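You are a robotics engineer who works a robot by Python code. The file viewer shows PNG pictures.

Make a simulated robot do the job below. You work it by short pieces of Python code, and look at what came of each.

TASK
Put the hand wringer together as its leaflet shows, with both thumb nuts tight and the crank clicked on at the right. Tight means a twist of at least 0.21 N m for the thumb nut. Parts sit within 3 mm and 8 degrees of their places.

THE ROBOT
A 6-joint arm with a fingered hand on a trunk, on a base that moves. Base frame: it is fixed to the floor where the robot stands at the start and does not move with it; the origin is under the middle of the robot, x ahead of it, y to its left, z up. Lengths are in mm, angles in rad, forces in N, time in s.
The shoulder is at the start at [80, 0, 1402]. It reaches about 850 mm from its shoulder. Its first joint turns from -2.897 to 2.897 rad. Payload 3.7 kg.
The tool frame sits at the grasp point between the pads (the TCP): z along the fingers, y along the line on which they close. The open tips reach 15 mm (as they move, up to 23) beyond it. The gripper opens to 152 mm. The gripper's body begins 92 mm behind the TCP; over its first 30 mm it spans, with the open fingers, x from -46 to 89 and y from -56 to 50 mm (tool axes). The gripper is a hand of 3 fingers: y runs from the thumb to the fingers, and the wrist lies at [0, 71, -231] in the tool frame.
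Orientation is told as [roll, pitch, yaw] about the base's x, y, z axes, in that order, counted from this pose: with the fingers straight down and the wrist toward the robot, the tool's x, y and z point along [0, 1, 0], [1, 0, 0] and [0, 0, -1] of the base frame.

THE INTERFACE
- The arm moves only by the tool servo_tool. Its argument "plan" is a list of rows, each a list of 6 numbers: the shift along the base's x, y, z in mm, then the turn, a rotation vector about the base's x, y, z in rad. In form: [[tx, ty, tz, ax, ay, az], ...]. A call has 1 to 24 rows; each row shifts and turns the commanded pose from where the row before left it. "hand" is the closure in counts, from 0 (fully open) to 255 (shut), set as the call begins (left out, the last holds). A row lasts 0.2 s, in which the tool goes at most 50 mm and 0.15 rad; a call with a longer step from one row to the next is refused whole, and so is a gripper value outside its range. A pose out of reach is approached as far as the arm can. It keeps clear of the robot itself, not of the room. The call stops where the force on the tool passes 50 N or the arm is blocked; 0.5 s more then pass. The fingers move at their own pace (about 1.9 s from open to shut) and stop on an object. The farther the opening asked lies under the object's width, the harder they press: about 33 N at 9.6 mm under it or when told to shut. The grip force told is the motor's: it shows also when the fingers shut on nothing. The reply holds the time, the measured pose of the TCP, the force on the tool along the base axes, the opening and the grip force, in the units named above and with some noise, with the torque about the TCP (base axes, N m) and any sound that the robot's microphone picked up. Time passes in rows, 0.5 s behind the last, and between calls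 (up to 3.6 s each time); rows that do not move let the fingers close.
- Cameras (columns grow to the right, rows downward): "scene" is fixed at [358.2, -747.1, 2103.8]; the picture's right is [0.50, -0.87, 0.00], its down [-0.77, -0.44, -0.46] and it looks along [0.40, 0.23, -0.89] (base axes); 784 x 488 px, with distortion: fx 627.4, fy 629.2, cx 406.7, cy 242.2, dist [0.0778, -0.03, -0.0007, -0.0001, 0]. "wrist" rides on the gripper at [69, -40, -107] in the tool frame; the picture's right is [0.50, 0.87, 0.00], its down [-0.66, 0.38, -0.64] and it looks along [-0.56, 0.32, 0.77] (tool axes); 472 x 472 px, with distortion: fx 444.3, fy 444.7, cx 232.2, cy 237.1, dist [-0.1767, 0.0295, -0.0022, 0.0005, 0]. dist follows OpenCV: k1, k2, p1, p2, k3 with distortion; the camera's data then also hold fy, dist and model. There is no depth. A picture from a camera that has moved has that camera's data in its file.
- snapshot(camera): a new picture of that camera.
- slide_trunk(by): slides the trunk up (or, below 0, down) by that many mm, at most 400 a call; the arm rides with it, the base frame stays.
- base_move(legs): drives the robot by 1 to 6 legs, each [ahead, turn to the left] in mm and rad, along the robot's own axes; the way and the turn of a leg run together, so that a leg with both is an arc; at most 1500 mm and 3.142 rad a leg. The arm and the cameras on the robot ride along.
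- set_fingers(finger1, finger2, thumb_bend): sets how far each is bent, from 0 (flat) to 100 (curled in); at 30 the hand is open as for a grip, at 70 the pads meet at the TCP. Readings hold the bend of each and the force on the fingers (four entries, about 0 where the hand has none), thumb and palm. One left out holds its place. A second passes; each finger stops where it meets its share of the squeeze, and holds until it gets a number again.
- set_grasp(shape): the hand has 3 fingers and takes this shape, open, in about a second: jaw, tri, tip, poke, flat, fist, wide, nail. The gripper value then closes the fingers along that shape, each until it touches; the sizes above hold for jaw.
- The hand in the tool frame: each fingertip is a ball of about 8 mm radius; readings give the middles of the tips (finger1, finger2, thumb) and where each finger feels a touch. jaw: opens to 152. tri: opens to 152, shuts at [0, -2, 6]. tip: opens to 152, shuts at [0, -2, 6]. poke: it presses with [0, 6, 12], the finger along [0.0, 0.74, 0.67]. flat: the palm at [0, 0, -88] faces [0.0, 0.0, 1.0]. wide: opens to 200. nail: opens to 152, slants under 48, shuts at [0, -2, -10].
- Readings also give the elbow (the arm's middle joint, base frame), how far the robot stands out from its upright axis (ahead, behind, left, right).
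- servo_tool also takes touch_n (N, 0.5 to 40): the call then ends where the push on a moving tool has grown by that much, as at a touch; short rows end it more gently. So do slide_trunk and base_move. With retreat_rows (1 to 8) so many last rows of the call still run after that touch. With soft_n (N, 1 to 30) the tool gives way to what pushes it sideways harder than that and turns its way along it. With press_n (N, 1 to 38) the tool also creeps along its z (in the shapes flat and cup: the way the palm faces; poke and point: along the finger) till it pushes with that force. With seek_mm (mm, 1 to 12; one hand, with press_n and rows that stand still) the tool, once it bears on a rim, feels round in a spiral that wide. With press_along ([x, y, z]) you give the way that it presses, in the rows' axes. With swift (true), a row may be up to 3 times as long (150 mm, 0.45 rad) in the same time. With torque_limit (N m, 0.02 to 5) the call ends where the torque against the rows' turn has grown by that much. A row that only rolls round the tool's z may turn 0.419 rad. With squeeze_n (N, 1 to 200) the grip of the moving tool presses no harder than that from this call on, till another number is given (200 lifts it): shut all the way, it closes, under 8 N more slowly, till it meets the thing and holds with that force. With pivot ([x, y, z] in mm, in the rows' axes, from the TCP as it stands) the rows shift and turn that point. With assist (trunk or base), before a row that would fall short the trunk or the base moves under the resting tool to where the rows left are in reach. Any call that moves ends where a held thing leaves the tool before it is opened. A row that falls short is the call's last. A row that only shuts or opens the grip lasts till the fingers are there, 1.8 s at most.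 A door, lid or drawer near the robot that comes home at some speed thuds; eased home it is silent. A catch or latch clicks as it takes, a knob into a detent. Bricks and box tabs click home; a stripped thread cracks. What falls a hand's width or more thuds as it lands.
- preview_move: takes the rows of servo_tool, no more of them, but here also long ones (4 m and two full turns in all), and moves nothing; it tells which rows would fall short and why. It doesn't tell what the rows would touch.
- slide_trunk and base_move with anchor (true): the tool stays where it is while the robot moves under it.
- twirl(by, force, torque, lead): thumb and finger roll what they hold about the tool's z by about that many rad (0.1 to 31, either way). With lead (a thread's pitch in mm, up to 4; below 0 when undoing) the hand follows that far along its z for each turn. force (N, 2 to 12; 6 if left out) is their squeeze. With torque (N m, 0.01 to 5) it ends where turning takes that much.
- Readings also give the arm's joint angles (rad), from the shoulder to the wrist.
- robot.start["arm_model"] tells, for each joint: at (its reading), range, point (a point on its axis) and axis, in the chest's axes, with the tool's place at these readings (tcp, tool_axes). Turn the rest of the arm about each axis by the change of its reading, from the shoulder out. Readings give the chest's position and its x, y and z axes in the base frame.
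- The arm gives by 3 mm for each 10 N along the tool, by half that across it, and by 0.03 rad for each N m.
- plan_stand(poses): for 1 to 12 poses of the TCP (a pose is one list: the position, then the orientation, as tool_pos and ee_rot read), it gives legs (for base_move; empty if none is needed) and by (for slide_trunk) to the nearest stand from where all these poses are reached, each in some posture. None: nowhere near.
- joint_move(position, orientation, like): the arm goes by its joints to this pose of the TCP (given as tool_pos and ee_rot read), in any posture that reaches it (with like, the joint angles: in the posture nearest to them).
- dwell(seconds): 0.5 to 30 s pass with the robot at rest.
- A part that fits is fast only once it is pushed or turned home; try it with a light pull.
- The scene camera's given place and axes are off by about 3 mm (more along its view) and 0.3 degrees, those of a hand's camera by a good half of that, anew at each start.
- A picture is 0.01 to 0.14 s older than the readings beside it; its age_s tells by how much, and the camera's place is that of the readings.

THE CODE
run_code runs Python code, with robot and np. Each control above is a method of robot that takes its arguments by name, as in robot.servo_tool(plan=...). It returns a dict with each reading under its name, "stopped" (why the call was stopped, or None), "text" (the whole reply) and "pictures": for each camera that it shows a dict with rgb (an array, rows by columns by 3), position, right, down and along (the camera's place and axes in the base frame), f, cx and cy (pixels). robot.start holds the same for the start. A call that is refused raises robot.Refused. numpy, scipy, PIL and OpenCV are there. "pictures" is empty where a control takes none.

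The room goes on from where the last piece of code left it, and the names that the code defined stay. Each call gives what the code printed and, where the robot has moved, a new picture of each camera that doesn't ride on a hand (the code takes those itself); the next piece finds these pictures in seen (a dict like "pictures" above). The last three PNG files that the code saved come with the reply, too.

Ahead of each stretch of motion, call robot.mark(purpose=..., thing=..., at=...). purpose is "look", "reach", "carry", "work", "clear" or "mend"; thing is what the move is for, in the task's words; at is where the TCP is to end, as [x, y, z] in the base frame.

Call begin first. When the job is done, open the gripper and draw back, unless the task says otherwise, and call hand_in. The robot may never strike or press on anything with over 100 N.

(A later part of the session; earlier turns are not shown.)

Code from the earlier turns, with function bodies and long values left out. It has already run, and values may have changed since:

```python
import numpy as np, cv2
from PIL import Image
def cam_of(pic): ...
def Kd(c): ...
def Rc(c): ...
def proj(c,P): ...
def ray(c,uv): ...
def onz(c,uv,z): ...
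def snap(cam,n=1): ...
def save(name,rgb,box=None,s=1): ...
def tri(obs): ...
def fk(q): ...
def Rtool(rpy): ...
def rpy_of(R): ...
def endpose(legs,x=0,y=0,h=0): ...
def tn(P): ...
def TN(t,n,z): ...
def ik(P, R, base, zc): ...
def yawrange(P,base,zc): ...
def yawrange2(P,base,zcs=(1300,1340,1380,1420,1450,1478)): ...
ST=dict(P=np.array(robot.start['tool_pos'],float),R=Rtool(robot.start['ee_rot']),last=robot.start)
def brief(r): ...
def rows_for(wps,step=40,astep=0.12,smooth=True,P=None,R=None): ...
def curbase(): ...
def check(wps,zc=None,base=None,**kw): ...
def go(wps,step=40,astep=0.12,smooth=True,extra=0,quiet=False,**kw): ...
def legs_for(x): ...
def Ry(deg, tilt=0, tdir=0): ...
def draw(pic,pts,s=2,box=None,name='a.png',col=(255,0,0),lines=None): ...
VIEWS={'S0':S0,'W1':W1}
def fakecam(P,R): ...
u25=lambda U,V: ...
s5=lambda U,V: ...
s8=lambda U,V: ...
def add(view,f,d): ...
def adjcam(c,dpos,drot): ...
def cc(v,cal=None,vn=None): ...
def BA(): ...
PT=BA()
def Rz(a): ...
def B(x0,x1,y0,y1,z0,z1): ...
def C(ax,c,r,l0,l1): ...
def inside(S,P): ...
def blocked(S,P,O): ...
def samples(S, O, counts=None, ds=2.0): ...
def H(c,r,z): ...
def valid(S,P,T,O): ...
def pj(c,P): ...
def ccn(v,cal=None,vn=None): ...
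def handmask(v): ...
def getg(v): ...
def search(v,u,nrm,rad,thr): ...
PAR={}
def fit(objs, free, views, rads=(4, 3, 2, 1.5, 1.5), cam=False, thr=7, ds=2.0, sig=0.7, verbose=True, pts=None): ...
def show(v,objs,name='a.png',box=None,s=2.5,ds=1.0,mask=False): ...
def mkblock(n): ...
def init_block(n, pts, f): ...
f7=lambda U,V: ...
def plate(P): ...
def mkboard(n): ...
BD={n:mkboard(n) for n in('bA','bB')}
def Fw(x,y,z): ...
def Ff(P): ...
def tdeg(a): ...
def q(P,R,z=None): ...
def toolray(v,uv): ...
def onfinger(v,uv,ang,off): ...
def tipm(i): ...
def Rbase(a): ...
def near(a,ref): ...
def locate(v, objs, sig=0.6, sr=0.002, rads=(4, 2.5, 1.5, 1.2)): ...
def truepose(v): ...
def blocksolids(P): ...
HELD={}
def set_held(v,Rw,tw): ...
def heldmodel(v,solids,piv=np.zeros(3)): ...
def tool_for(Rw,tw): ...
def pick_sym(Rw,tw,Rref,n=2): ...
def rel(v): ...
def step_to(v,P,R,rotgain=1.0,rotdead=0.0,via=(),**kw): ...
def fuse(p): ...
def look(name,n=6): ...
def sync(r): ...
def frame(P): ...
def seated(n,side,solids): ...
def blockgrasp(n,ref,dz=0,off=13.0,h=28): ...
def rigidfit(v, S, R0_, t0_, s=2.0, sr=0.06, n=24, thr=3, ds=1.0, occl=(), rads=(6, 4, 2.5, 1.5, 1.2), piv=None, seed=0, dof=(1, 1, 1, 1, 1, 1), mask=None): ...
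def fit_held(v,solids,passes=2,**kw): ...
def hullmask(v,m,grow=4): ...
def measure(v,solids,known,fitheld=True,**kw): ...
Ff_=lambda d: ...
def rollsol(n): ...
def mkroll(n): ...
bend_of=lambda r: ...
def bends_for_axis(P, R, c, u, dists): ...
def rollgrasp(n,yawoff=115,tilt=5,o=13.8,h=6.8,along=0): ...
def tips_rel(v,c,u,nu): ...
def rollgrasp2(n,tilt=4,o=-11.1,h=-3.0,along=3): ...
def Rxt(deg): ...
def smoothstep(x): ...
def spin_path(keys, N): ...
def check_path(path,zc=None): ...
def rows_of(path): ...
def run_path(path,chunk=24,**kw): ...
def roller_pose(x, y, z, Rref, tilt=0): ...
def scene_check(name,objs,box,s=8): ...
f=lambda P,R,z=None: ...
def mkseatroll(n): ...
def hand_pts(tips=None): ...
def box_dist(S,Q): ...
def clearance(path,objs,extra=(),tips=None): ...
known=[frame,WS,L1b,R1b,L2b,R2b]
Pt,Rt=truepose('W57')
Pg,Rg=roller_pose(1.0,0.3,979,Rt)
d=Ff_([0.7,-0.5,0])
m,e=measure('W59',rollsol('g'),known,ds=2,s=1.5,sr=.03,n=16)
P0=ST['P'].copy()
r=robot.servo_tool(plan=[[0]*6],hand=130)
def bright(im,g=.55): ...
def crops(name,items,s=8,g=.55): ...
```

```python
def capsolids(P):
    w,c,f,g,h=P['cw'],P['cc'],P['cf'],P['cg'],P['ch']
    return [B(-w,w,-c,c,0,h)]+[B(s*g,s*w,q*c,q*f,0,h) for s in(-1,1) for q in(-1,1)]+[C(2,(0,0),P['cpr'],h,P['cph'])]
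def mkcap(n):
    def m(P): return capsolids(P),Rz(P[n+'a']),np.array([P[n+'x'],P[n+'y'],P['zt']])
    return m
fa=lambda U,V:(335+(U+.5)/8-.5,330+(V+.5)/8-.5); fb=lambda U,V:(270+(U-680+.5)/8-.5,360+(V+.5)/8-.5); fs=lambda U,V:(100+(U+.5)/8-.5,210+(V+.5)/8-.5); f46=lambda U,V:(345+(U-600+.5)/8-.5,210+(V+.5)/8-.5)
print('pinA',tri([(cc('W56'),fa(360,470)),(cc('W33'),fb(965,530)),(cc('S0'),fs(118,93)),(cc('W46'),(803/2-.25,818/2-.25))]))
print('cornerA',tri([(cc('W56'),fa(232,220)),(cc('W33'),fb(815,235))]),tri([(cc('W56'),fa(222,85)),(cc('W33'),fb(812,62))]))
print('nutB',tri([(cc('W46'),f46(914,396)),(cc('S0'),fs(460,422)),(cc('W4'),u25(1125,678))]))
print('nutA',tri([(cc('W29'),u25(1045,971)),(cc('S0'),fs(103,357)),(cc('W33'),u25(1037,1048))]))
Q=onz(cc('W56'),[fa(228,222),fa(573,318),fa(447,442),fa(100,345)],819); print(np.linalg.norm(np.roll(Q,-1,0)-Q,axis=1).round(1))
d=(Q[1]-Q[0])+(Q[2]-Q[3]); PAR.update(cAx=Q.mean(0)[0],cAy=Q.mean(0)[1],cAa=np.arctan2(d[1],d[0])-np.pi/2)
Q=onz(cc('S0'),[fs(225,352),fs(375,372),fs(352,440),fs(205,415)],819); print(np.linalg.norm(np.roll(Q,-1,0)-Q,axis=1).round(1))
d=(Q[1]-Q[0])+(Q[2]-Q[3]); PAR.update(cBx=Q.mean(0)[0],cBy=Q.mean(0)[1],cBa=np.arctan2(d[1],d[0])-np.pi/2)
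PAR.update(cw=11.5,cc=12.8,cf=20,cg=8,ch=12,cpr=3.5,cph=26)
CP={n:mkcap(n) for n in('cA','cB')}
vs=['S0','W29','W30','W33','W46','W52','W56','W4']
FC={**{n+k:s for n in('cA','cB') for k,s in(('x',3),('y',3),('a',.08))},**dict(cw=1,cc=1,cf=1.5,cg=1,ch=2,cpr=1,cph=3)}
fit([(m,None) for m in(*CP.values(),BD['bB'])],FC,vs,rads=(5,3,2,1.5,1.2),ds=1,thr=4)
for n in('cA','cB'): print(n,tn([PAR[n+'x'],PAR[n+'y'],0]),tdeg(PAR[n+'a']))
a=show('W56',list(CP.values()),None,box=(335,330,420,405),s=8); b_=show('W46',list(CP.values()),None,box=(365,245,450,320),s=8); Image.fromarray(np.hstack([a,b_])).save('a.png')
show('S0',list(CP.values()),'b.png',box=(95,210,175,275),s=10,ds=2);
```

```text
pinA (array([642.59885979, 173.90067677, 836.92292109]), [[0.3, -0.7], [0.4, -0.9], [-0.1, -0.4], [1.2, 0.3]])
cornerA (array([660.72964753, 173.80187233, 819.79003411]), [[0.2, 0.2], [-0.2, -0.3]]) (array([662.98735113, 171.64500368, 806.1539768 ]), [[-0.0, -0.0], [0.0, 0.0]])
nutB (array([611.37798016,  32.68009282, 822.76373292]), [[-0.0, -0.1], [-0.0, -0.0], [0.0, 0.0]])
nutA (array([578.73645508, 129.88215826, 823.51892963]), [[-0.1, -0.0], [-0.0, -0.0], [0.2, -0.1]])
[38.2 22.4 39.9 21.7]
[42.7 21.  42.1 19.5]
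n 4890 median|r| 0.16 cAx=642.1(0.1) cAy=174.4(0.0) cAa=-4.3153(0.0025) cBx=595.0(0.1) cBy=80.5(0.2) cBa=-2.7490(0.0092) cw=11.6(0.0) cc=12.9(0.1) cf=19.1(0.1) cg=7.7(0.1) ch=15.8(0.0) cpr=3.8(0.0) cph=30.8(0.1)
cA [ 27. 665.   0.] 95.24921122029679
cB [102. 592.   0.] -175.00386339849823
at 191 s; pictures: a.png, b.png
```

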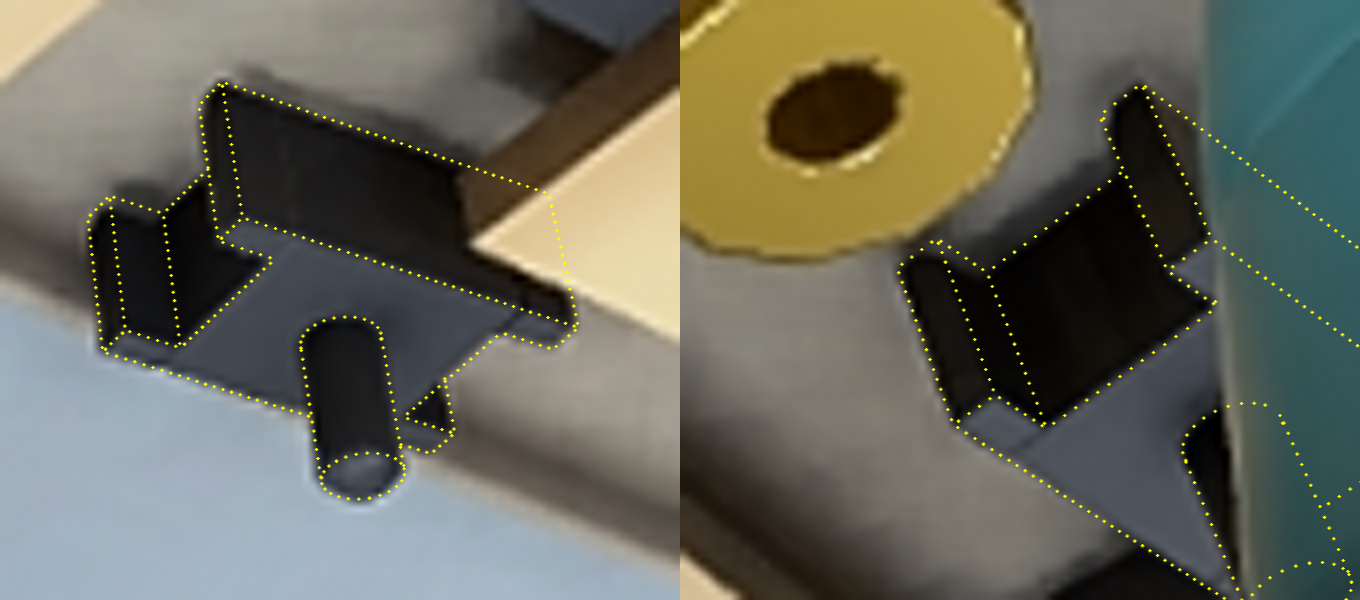

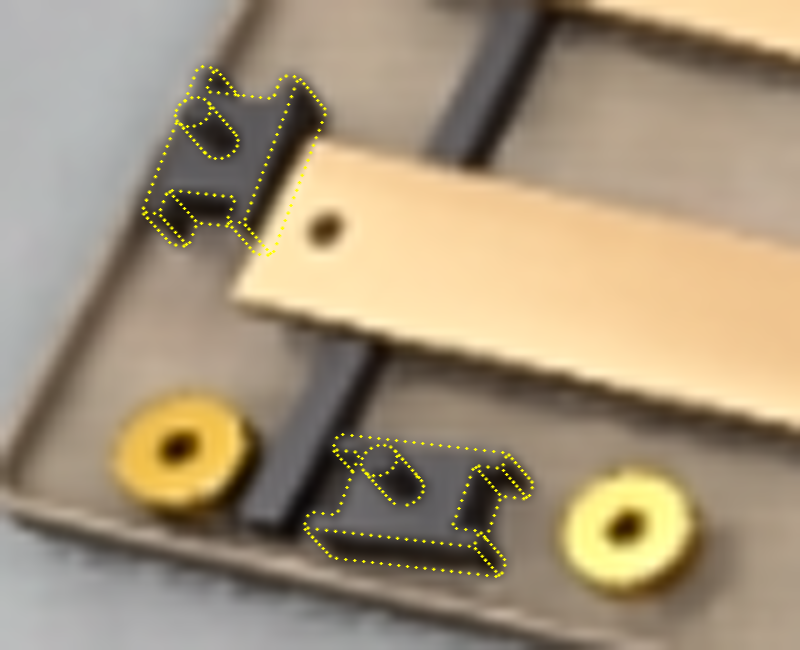

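```python
b,zc=curbase()
PA_=np.array([PAR['cAx'],PAR['cAy'],0]); PB_=np.array([PAR['cBx'],PAR['cBy'],0])
for z in(1474,1440,1410):
    print(z)
    for y in(-30,-37,-45,-55,-85): print('  A',y,[f(PA_+[0,0,h],Ry(y),z) for h in(839,875,910)])
    for y in(-85,-100): print('  B',y,[f(PB_+[0,0,h],Ry(y),z) for h in(839,875,910)])
    for s,y in((-1,-174),(-1,-185),(1,-210),(1,-217),(1,-225),(1,-135)): print('  post',s,y,[f(Fw(s*105,0,h),Ry(y),z) for h in(1062,1035,1012)])
def mkspr(n):
    def m(P): return [C(2,(0,0),P['spr'],0,P['sph']),H((0,0),P['spi'],P['sph'])],np.eye(3),np.array([P[n+'x'],P[n+'y'],P['zt']])
    return m
for n,obs in dict(sA=[('W4',f7(464,567)),('W3',u25(896,501)),('W19',u25(613,159)),('W20',u25(903,271)),('W16',u25(442,517)),('W18',u25(426,628))],sB=[('W4',f7(1148,594)),('W3',u25(1087,497)),('W19',u25(916,94)),('W40',u25(879,673)),('W41',u25(909,820))]).items():
    P,e=tri([(cc(v),uv) for v,uv in obs]); print(n,P.round(1),tn(P),e); PT[n]=P
```

```text
1474
  A -30 ['OUT', '0.43/593/q7 1.09', '0.27/572/q7 1.20']
  A -37 ['OUT', '0.46/587/q7 1.20', '0.32/566/q7 1.31']
  A -45 ['0.42/603/q7 1.16', '0.51/579/q7 1.33', '0.38/558/q7 1.44']
  A -55 ['0.61/594/q7 1.34', '0.59/570/q7 1.49', '0.47/548/q7 1.59']
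  A -85 ['0.92/569/q7 1.87', '0.87/544/q7 1.99', '0.75/521/q7 2.08']
  B -85 ['0.86/501/q7 1.93', '0.75/473/q7 2.02', '0.64/446/q7 2.10']
  B -100 ['0.78/493/q7 2.22', '0.70/464/q7 2.30', '0.63/437/q7 2.37']
  post -1 -174 ['0.21/364/q7 2.47', '0.30/378/q7 2.42', '0.37/391/q7 2.37']
  post -1 -185 ['0.28/355/q7 2.63', '0.37/369/q7 2.58', '0.45/383/q7 2.54']
  post 1 -210 ['0.32/501/q7 2.69', '0.34/511/q7 2.66', '0.37/521/q7 2.63']
  post 1 -217 ['0.19/498/q7 2.81', '0.21/508/q7 2.79', '0.23/518/q7 2.77']
  post 1 -225 ['0.05/495/q7 2.96', '0.06/506/q7 2.94', '0.07/516/q7 2.93']
  post 1 -135 ['0.11/576/q7 1.45', '0.19/585/q7 1.38', '0.27/594/q7 1.31']
1440
  A -30 ['0.44/595/q7 1.08', '0.27/573/q7 1.20', '0.15/553/q7 1.30']
  A -37 ['0.47/588/q7 1.19', '0.32/566/q7 1.31', '0.21/546/q7 1.41']
  A -45 ['0.52/581/q7 1.32', '0.39/558/q7 1.43', '0.28/538/q7 1.53']
  A -55 ['0.60/571/q7 1.48', '0.47/549/q7 1.59', '0.36/528/q7 1.68']
  A -85 ['0.87/545/q7 1.98', '0.75/521/q7 2.08', '0.64/500/q7 2.15']
  B -85 ['0.76/474/q7 2.02', '0.64/447/q7 2.10', '0.53/421/q7 2.17']
  B -100 ['0.71/465/q7 2.30', '0.64/437/q7 2.37', '0.57/411/q7 2.43']
  post -1 -174 ['0.10/348/q7 2.55', '0.19/360/q7 2.49', '0.26/372/q7 2.44']
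  post -1 -185 ['0.16/339/q7 2.68', '0.25/351/q7 2.64', '0.34/363/q7 2.60']
  post 1 -210 ['0.28/490/q7 2.72', '0.31/499/q7 2.69', '0.33/507/q7 2.67']
  post 1 -217 ['0.17/486/q7 2.84', '0.19/495/q7 2.82', '0.20/504/q7 2.80']
  post 1 -225 ['0.03/484/q7 2.97', '0.04/493/q7 2.96', '0.05/501/q7 2.95']
  post 1 -135 ['0.02/567/q7 1.53', '0.09/574/q7 1.47', '0.15/582/q7 1.41']
1410
  A -30 ['0.30/576/q7 1.18', '0.17/556/q7 1.28', '0.06/538/q7 1.37']
  A -37 ['0.35/570/q7 1.29', '0.22/549/q7 1.39', '0.12/530/q7 1.48']
  A -45 ['0.41/562/q7 1.42', '0.29/541/q7 1.51', '0.19/522/q7 1.60']
  A -55 ['0.49/552/q7 1.57', '0.38/531/q7 1.67', '0.28/512/q7 1.75']
  A -85 ['0.77/525/q7 2.06', '0.66/503/q7 2.14', '0.55/482/q7 2.21']
  B -85 ['0.66/451/q7 2.08', '0.55/425/q7 2.16', '0.44/400/q7 2.23']
  B -100 ['0.65/442/q7 2.36', '0.58/415/q7 2.42', '0.52/390/q7 2.48']
  post -1 -174 ['0.01/336/q7 2.62', '0.09/347/q7 2.55', '0.16/357/q7 2.50']
  post -1 -185 ['0.05/327/q7 2.74', '0.15/338/q7 2.69', '0.23/348/q7 2.65']
  post 1 -210 ['0.26/482/q7 2.75', '0.28/489/q7 2.72', '0.30/496/q7 2.70']
  post 1 -217 ['0.15/478/q7 2.86', '0.16/485/q7 2.84', '0.18/493/q7 2.82']
  post 1 -225 ['0.02/475/q7 2.98', '0.03/483/q7 2.97', '0.04/490/q7 2.96']
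  post 1 -135 ['-0.04/560/q7 1.60', '0.02/566/q7 1.54', '0.07/572/q7 1.48']
sA [ 737.2 -248.   834.7] [458. 628. 835.] [[-0.1, -0.2], [-0.1, 0.7], [0.1, -0.4], [-0.3, -0.2], [-0.3, -1.3], [0.9, 0.9]]
sB [ 669.3 -208.5  834.9] [400. 576. 835.] [[0.4, -0.7], [-0.3, 0.7], [-0.7, -1.5], [-0.6, 0.5], [-1.1, 0.6]]
at 191 s; pictures: none, as the robot has not moved
```

```python
import inspect
print(ST['P'], tn(ST['P']))
print({k:(round(v,2) if isinstance(v,float) else v) for k,v in PAR.items()})
print(ST['last']['text'])
```

```text
<lambda> (P, R, z=None)
<lambda> (U, V)
<lambda> (r)
[ 812.84921344 -458.19344569  954.95551759] [681. 637. 955.]
{'fx': np.float64(824.24), 'fy': np.float64(-451.04), 'fa': np.float64(-1.16), 'X': np.float64(105.12), 'hw': np.float64(6.83), 'g': np.float64(13.58), 'po': np.float64(37.99), 'sl': np.float64(85.72), 'bx': np.float64(128.82), 'by': np.float64(87.15), 'zb': np.float64(815.93), 'zs': np.float64(862.79), 'zp': np.float64(999.13), 'zh': np.float64(889.03), 'zpin': np.float64(902.25), 'zst': np.float64(1024.26), 'py': np.float64(63.16), 'pr': np.float64(2.68), 'sy': np.float64(26.13), 'sr': np.float64(3.89), 'zt': np.float64(806.82), 'kw': np.float64(11.68), 'kc': np.float64(12.84), 'kf': np.float64(18.93), 'kg': np.float64(7.7), 'kh': np.float64(44.12), 'kn': np.float64(5.74), 'knz': np.float64(33.09), 'Cx': np.float64(696.72), 'Cy': np.float64(-253.47), 'Ca': np.float64(1.56), 'Bx': np.float64(772.76), 'By': np.float64(-232.73), 'Ba': np.float64(0.15), 'Ax': np.float64(951.41), 'Ay': np.float64(-181.61), 'Aa': np.float64(-1.33), 'Dx': np.float64(644.0), 'Dy': np.float64(-83.96), 'Da': np.float64(-1.06), 'px': np.float64(813.79), 'py_': np.float64(-131.06), 'pa': np.float64(0.42), 'pl': np.float64(118.03), 'pw': np.float64(37.95), 'pt':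 np.float64(8.65), 'rl': np.float64(53.72), 'rw': np.float64(7.14), 'rh': np.float64(26.47), 'phx': np.float64(105.13), 'phy': np.float64(26.05), 'phr': np.float64(4.34), 'bAx': np.float64(746.7), 'bAy': np.float64(67.92), 'bAa': np.float64(-1.32), 'bAhy': np.float64(0.05), 'bBx': np.float64(664.16), 'bBy': np.float64(35.42), 'bBa': np.float64(-1.3), 'bBhy': np.float64(0.24), 'ol': np.float64(118.31), 'ow': np.float64(20.98), 'ot': np.float64(7.38), 'ohx': np.float64(105.22), 'ohr': np.float64(3.69), 'zo': np.float64(826.75), 'kch': np.float64(2.0), 'h0': 0, 'h1': 0, 'h2': 0, 'h3': 0, 'h4': 0, 'h5': 0, 'tp': np.float64(0.86), 'tl': np.float64(3.54), 'R1dx': np.float64(0.54), 'R1dy': np.float64(-0.03), 'R1z': np.float64(863.36), 'L1dx': np.float64(-0.77), 'L1dy': np.float64(-0.13), 'L1z': np.float64(863.89), 'rr': np.float64(21.94), 'rb': np.float64(91.09), 'rs': np.float64(4.23), 're': np.float64(124.02), 'rew': np.float64(146.27), 'zr': np.float64(828.94), 'wrx': np.float64(808.69), 'wry': np.float64(88.87), 'wra': np.float64(-1.28), 'grx': np.float64(866.42), 'gry': np.float64(104.4), 'gra': np.float64(-1.3), 'wsa': 0, 'wsx': np.float64(0.93), 'wsy': np.float64(0.72), 'wsz': np.float64(902.03), 'R2dx': 0, 'R2dy': 0.3, 'R2z': 907.7, 'L2dx': -0.9, 'L2dy': 0.5, 'L2z': 907.7, 'gsa': 0, 'gsx': 0, 'gsy': 0.3, 'gsz': 945.5, 'cAx': np.float64(642.1), 'cAy': np.float64(174.36), 'cAa': np.float64(-4.32), 'cBx': np.float64(594.99), 'cBy': np.float64(80.45), 'cBa': np.float64(-2.75), 'cw': np.float64(11.62), 'cc': np.float64(12.89), 'cf': np.float64(19.05), 'cg': np.float64(7.74), 'ch': np.float64(15.79), 'cpr': np.float64(3.77), 'cph': np.float64(30.85)}
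clock: 191.0
tool_pos: [811.9, -457.7, 954.9]
ee_rot: [-0.004, 0.002, -2.742]
ft_force: [-0.2, 0.3, 0.1]
mean force: [-0.33, -0.15, -0.48]
ft_torque: [0.01, 0.03, 0.01]
finger_gap: 82.4
gripper_force: 0.0
shape: jaw
bend: [47.0, 47.0, 50.0]
finger forces: [0.0, 0.0, 0.0, 0.1, 0.0, 0.0]
fingertips: [[45.1, 26.5, 6.3], [-46.0, 26.4, 5.8], [0.4, -46.5, 5.9]]
joint angles: [1.031, 0.304, 0.0, 1.496, 0.625, -1.475, 2.065]
elbow: [547.4, -313.2, 1159.7]
joints allow a turn about the tool's z of: [0.873, -1.047]
trunk travel left (down, up): [-835.0, 5.0]
robot x, y, heading: [368.6, -244.6, 0.305]
stands out: [438.0, 268.0, 304.0, 427.0]
chest position: [369.4, -247.6, 1474.0]
chest axes: [[0.953, 0.3029, -0.0001], [-0.3029, 0.953, 0.0001], [0.0001, 0.0, 1.0]]
at 191 s; pictures: none, as the robot has not moved
```

```python
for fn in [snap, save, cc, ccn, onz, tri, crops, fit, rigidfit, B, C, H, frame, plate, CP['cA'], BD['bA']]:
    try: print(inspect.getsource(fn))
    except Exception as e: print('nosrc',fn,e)
print(list(VIEWS.keys()))
s=snap('scene',4)
print(type(s), s.keys() if isinstance(s,dict) else '')
```

```text
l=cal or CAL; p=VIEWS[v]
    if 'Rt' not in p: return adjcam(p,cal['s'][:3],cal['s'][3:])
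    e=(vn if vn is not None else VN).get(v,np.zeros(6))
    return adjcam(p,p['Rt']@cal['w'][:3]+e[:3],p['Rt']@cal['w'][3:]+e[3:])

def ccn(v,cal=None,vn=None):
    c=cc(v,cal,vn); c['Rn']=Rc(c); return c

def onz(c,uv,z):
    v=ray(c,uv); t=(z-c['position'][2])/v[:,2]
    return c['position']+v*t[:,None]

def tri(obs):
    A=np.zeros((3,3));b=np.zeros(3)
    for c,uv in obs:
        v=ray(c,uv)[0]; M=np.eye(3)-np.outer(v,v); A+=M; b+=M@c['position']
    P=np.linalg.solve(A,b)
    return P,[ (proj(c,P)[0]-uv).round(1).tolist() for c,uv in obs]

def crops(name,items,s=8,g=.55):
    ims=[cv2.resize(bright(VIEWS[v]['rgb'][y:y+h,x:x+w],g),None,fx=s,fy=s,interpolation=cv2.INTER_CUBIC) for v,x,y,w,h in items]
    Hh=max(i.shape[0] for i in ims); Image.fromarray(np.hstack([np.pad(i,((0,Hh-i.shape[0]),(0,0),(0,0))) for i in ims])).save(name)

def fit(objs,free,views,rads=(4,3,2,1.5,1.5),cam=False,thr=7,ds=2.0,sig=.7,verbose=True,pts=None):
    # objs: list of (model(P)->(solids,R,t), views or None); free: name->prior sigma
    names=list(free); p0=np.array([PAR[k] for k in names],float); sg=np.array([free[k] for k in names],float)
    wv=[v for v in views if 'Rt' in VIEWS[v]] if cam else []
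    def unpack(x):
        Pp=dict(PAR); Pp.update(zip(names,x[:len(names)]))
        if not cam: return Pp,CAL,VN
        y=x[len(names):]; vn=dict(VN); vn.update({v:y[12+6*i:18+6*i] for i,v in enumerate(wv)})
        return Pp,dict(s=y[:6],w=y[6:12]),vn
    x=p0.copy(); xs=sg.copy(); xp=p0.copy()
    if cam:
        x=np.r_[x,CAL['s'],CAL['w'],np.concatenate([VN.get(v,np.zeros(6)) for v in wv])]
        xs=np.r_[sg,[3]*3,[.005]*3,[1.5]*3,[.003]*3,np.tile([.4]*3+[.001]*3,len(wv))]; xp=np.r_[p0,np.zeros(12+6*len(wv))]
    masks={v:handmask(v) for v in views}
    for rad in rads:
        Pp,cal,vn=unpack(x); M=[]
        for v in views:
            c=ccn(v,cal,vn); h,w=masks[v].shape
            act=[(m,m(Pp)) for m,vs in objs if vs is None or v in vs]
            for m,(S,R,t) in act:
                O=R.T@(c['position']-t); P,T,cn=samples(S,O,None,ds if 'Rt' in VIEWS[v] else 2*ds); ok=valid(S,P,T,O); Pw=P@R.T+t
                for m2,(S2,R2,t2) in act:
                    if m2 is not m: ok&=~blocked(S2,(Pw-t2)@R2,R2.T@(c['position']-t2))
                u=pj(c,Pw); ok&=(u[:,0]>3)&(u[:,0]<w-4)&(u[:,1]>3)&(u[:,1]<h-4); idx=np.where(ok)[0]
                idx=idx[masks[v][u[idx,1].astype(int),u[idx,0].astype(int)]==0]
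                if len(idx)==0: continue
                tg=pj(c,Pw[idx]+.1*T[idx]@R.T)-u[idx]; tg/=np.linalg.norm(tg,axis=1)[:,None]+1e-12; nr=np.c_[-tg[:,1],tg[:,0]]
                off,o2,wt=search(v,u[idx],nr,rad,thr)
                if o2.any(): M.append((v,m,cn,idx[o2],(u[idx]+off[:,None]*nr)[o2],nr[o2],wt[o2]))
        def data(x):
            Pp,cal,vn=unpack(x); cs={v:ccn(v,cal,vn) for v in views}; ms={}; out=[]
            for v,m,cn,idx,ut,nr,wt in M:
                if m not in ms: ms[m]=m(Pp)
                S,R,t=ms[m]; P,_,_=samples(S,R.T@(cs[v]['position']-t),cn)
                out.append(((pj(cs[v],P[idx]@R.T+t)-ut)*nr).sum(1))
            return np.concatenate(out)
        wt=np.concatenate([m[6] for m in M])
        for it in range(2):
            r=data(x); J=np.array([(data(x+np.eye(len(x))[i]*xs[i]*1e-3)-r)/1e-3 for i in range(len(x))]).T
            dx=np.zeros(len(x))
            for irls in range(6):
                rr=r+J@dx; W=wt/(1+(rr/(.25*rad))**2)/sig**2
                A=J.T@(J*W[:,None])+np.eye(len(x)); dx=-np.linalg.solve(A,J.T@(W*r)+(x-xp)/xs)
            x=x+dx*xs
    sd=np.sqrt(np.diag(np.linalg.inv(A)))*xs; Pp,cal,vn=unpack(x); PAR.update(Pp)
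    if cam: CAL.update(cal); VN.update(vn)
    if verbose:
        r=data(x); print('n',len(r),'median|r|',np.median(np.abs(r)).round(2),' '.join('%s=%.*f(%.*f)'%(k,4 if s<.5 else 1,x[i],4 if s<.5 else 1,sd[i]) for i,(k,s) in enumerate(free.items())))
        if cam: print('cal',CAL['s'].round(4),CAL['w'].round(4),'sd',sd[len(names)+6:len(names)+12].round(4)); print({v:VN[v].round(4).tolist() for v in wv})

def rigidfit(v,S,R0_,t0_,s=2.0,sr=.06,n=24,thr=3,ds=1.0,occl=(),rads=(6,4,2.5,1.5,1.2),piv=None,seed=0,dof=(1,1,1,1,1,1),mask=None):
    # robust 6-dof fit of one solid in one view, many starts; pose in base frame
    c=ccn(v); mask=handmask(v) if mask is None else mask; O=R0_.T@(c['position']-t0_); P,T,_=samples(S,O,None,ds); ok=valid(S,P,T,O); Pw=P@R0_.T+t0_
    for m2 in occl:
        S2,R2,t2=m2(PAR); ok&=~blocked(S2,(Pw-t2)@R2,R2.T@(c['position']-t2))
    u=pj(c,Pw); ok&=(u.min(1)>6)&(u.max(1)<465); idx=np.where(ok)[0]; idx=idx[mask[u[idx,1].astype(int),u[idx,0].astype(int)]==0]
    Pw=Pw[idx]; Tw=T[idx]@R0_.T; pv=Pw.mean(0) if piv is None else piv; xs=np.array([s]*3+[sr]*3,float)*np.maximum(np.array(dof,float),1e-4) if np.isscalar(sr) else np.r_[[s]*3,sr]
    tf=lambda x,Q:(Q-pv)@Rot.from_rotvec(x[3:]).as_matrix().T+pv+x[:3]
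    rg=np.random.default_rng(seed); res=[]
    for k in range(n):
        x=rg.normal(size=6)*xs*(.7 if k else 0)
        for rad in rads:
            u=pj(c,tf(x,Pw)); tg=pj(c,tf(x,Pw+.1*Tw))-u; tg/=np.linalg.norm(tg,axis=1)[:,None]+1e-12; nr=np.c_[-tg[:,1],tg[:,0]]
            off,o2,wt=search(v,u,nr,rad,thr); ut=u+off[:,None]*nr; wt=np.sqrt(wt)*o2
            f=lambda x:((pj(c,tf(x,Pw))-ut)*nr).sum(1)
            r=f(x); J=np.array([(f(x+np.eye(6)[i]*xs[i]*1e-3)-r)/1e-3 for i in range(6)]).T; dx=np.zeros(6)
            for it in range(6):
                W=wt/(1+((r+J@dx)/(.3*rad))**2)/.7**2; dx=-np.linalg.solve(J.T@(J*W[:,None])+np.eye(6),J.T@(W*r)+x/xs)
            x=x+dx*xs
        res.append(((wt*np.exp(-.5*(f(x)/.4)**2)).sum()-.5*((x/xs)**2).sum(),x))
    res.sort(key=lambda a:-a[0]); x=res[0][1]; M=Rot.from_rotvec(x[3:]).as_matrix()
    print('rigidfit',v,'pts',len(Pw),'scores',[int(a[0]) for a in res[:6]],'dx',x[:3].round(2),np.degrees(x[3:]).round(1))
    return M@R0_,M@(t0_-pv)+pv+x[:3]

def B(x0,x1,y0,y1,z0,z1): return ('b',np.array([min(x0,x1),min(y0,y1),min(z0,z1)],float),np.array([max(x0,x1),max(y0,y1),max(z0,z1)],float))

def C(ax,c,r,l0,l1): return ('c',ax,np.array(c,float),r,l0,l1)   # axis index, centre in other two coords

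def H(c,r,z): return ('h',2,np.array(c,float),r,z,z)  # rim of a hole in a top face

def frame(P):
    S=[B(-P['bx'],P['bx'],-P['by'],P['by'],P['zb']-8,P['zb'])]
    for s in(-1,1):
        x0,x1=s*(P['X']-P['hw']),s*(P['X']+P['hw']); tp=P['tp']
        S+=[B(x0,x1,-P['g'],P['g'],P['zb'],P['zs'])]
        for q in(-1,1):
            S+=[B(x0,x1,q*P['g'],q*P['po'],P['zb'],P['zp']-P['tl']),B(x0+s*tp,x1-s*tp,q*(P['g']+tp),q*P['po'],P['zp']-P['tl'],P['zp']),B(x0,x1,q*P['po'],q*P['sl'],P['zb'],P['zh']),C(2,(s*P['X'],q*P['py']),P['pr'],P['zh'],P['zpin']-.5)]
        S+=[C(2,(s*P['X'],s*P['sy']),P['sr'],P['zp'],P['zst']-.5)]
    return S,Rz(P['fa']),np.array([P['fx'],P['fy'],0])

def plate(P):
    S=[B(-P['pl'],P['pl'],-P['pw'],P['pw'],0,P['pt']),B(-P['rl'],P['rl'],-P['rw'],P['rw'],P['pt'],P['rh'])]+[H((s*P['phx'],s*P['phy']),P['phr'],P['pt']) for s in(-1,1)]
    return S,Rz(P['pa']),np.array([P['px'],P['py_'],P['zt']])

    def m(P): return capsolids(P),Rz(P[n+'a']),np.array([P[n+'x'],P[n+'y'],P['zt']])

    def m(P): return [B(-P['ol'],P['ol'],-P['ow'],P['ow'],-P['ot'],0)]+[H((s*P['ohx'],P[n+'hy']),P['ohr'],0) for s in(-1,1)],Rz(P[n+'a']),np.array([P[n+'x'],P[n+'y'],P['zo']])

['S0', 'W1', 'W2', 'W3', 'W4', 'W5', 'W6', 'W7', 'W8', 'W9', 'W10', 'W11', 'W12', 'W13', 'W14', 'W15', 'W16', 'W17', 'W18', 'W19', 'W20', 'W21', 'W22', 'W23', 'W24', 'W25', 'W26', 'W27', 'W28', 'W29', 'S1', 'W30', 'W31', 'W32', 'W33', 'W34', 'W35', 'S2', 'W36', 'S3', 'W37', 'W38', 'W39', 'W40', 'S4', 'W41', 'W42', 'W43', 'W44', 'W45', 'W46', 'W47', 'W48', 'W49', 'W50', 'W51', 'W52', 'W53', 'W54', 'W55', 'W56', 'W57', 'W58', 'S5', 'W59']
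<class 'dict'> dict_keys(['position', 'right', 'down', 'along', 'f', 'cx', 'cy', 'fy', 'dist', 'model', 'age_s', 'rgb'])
at 191 s; pictures: none, as the robot has not moved
```

```python
save('a.png',s['rgb'],None,2)
import os
print([x for x in os.listdir('.') if x.endswith('png')])
for v in VIEWS:
    if 'Rt' in VIEWS[v]:
        p=VIEWS[v]; c=ccn(v); 
        g=onz(c,[[232,237]],810)[0]
        print(v,tn(p['tcp']),'looks at',tn(g),end=' | ')
```

```text
['a.png', 'c.png', 'b.png']
W1 [ 846.  682. 1076.] looks at [1033. 1022.  810.] | W2 [ 776.  564. 1085.] looks at [631. 764. 810.] | W3 [ 660.  575. 1077.] looks at [510. 759. 810.] | W4 [ 505.  573. 1051.] looks at [356. 733. 810.] | W5 [471. 796. 954.] looks at [412. 920. 810.] | W6 [472. 795. 954.] looks at [413. 919. 810.] | W7 [445. 856. 877.] looks at [416. 922. 810.] | W8 [450. 853. 840.] looks at [436. 891. 810.] | W9 [449. 855. 839.] looks at [434. 892. 810.] | W10 [449. 855. 839.] looks at [434. 892. 810.] | W11 [ 773.  662. 1065.] looks at [643. 852. 810.] | W12 [ 772.  662. 1032.] looks at [671. 820. 810.] | W13 [ 774.  662. 1016.] looks at [680. 810. 810.] | W14 [773. 662. 942.] looks at [710. 762. 810.] | W15 [773. 662. 942.] looks at [710. 762. 810.] | W16 [439. 591. 877.] looks at [427. 662. 810.] | W17 [439. 593. 844.] looks at [434. 637. 810.] | W18 [440. 593. 844.] looks at [434. 638. 810.] | W19 [ 470.  617. 1011.] looks at [388. 780. 810.] | W20 [ 563.  641. 1042.] looks at [452. 803. 810.] | W21 [ 565.  641. 1026.] looks at [462. 794. 810.] | W22 [565. 640. 945.] looks at [499. 742. 810.] | W23 [567. 641. 946.] looks at [500. 742. 810.] | W24 [182. 785. 905.] looks at [103. 857. 810.] | W25 [158. 809. 861.] looks at [111. 853. 810.] | W26 [159. 807. 841.] looks at [126. 840. 810.] | W27 [158. 808.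 844.] looks at [123. 842. 810.] | W28 [160. 805. 864.] looks at [111. 851. 810.] | W29 [160. 787. 884.] looks at [ 92. 761. 810.] | W30 [162. 784. 849.] looks at [117. 768. 810.] | W31 [163. 785. 831.] looks at [132. 774. 810.] | W32 [162. 785. 834.] looks at [129. 774. 810.] | W33 [162. 784. 859.] looks at [112. 764. 810.] | W34 [ 685.  639. 1054.] looks at [495. 509. 810.] | W35 [682. 635. 941.] looks at [564. 559. 810.] | W36 [682. 635. 925.] looks at [576. 569. 810.] | W37 [685. 636. 924.] looks at [580. 569. 810.] | W38 [684. 635. 915.] looks at [602. 579. 810.] | W39 [684. 636. 910.] looks at [605. 581. 810.] | W40 [452. 655. 882.] looks at [379. 631. 810.] | W41 [454. 653. 845.] looks at [409. 641. 810.] | W42 [454. 654. 846.] looks at [408. 642. 810.] | W43 [ 771.  665. 1073.] looks at [639. 857. 810.] | W44 [ 773.  660. 1044.] looks at [666. 845. 810.] | W45 [773. 660. 947.] looks at [709. 774. 810.] | W46 [262. 586. 879.] looks at [215. 643. 810.] | W47 [264. 587. 844.] looks at [236. 621. 810.] | W48 [264. 587. 845.] looks at [236. 622. 810.] | W49 [ 564.  639. 1067.] looks at [445. 823. 810.] | W50 [ 564.  639. 1039.] looks at [461. 806. 810.] | W51 [563. 639. 944.] looks at [500. 743. 810.] | W52 [172. 837. 885.] looks at [102. 812. 810.] | W53 [162. 845. 847.] looks at [119. 831. 810.] | W54 [161. 844. 832.] looks at [130. 835. 810.] | W55 [161. 846. 834.] looks at [127. 836. 810.] | W56 [161. 845. 910.] looks at [ 73. 814. 810.] | W57 [ 684.  638. 1052.] looks at [500. 512. 810.] | W58 [680. 636. 989.] looks at [540. 543. 810.] | W59 [681. 637. 955.] looks at [565. 560. 810.] |
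at 191 s; pictures: a.png
```

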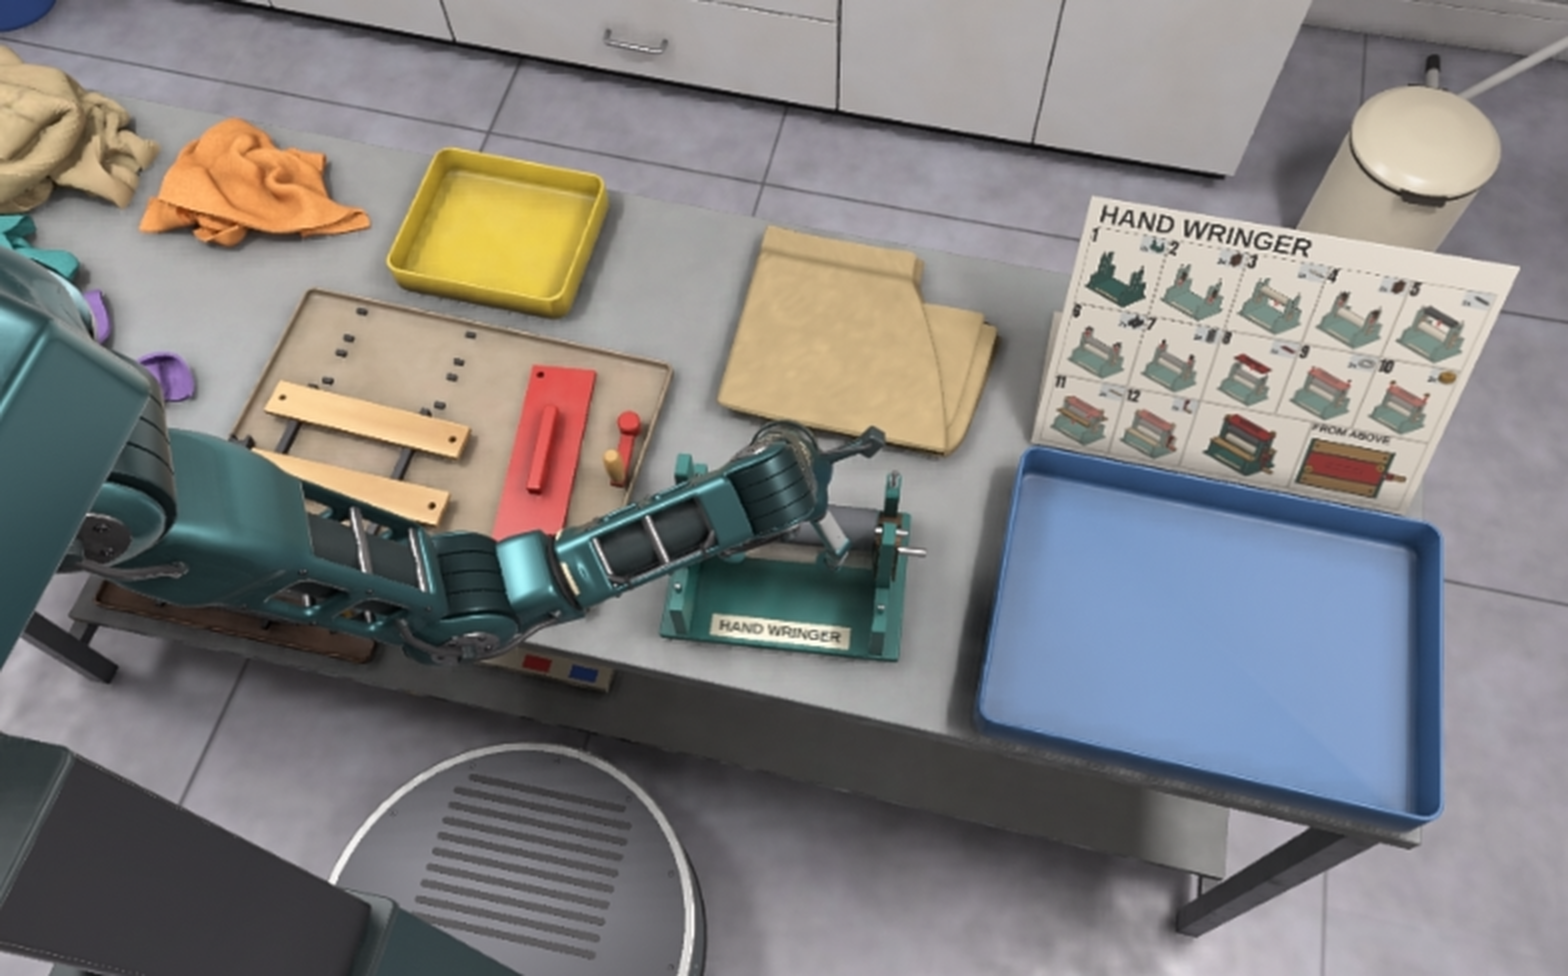

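```python
save('a.png',VIEWS['W1']['rgb'],None,3)
save('b.png',s['rgb'],(510,90,770,265),6)
for v in ['W29','W30','W31','W52','W46','W24']:
    c=ccn(v); print(v,[pj(c,np.array([[PAR[n+'x'],PAR[n+'y'],820]]))[0].round() for n in('cA','cB')])
```

```text
W29 [array([312., 370.]), array([472., 343.])]
W30 [array([308., 414.]), array([481., 387.])]
W31 [array([309., 441.]), array([489., 414.])]
W52 [array([362., 401.]), array([510., 378.])]
W46 [array([398., 389.]), array([432., 296.])]
W24 [array([582., 194.]), array([-999., -999.])]
at 191 s; pictures: a.png, b.png
```

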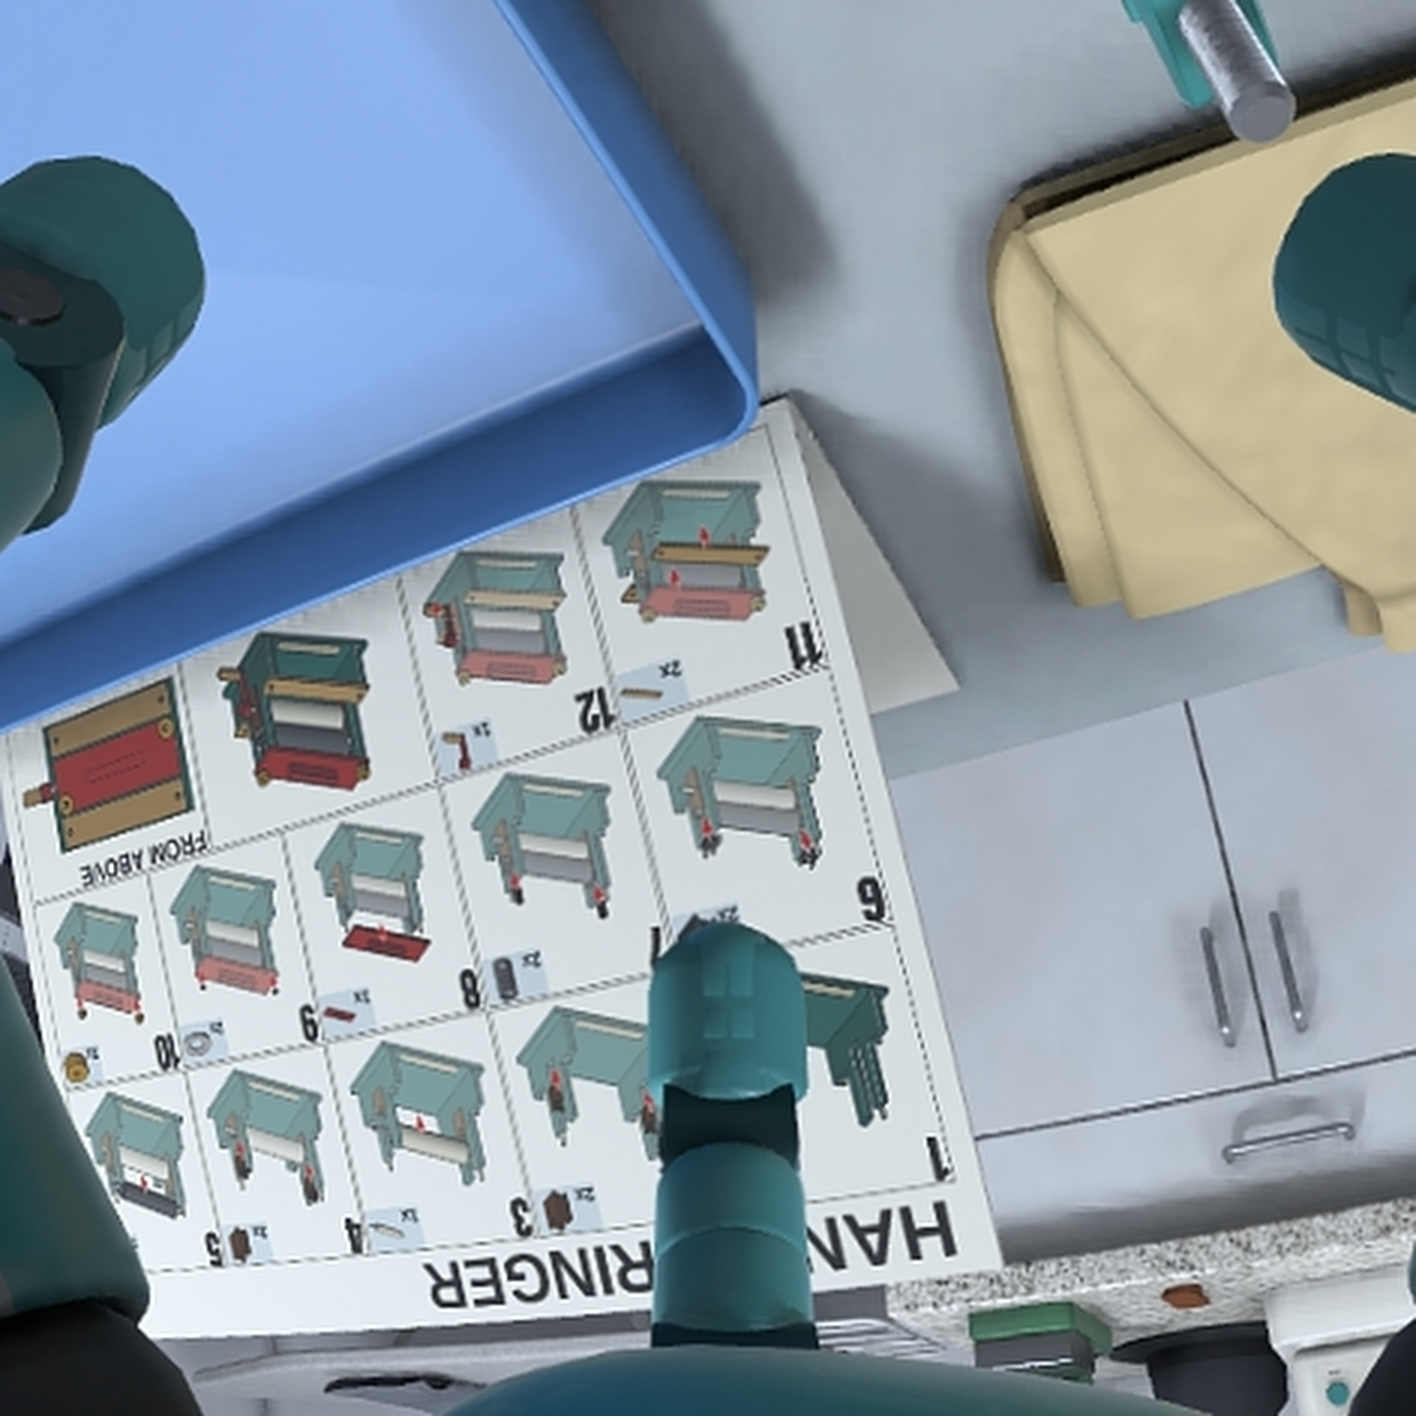

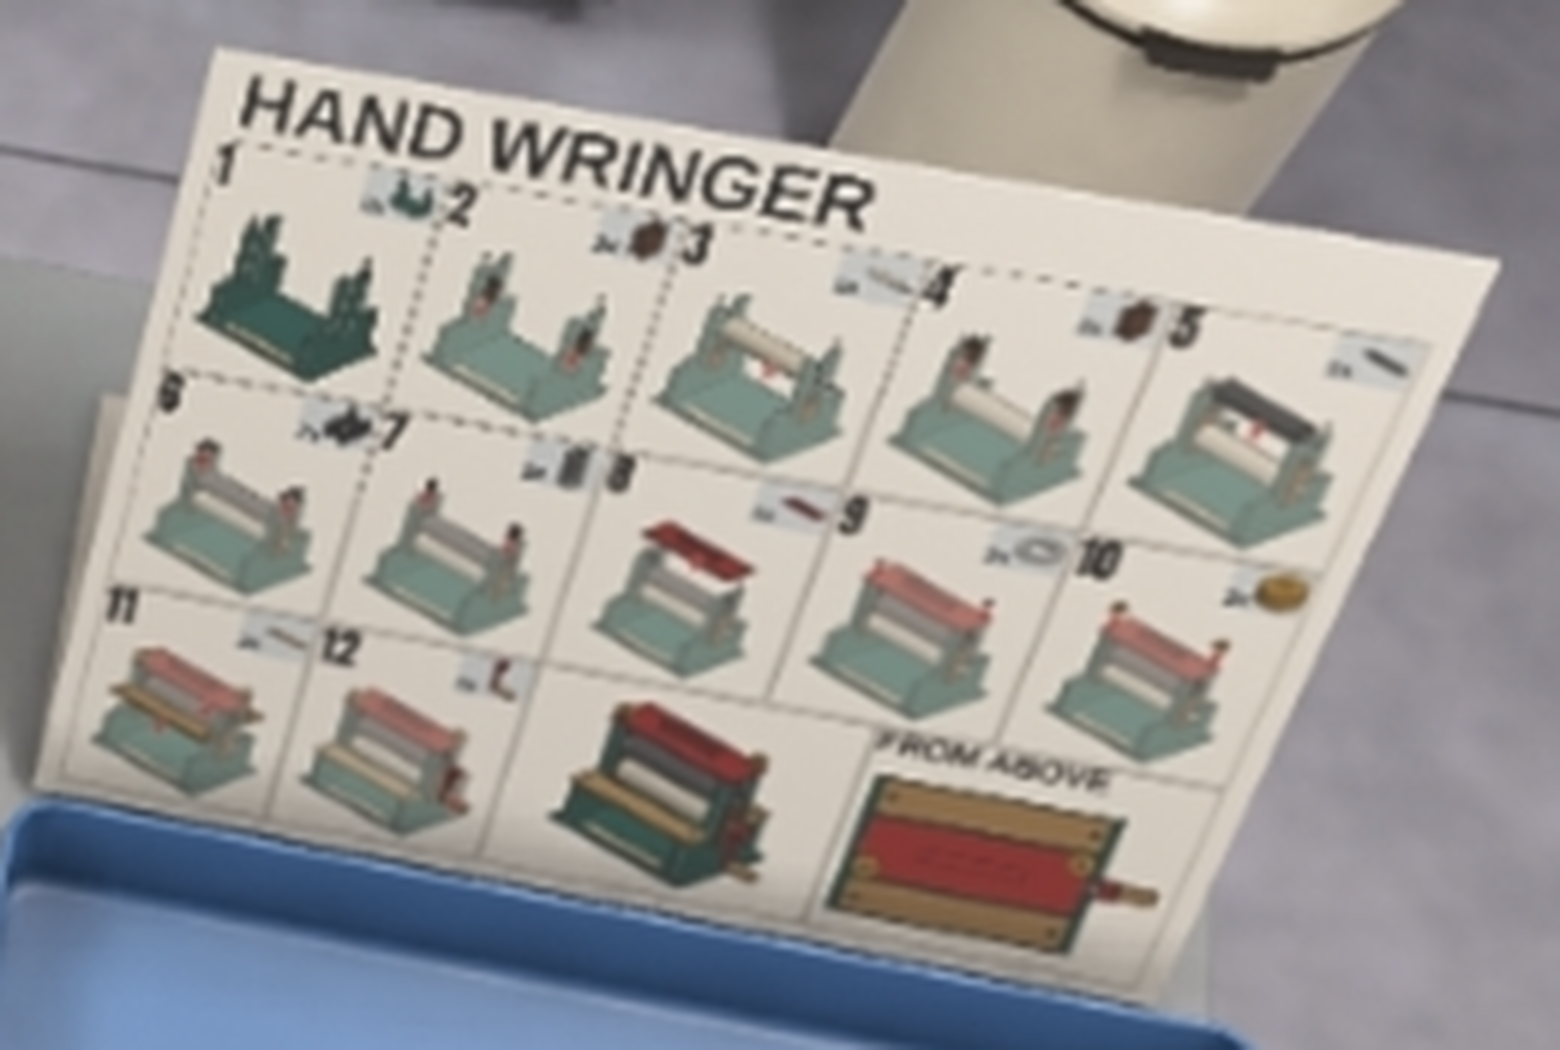

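```python
show('W29',[CP['cA'],CP['cB'],BD['bB']],'a.png',box=(230,260,472,440),s=5,ds=2)
show('W46',[CP['cA'],CP['cB'],BD['bB']],'b.png',box=(200,150,472,440),s=4,ds=2)
save('c.png',bright(VIEWS['W46']['rgb'],.6),(200,150,472,440),4)
```

```text
at 191 s; pictures: a.png, b.png, c.png
```

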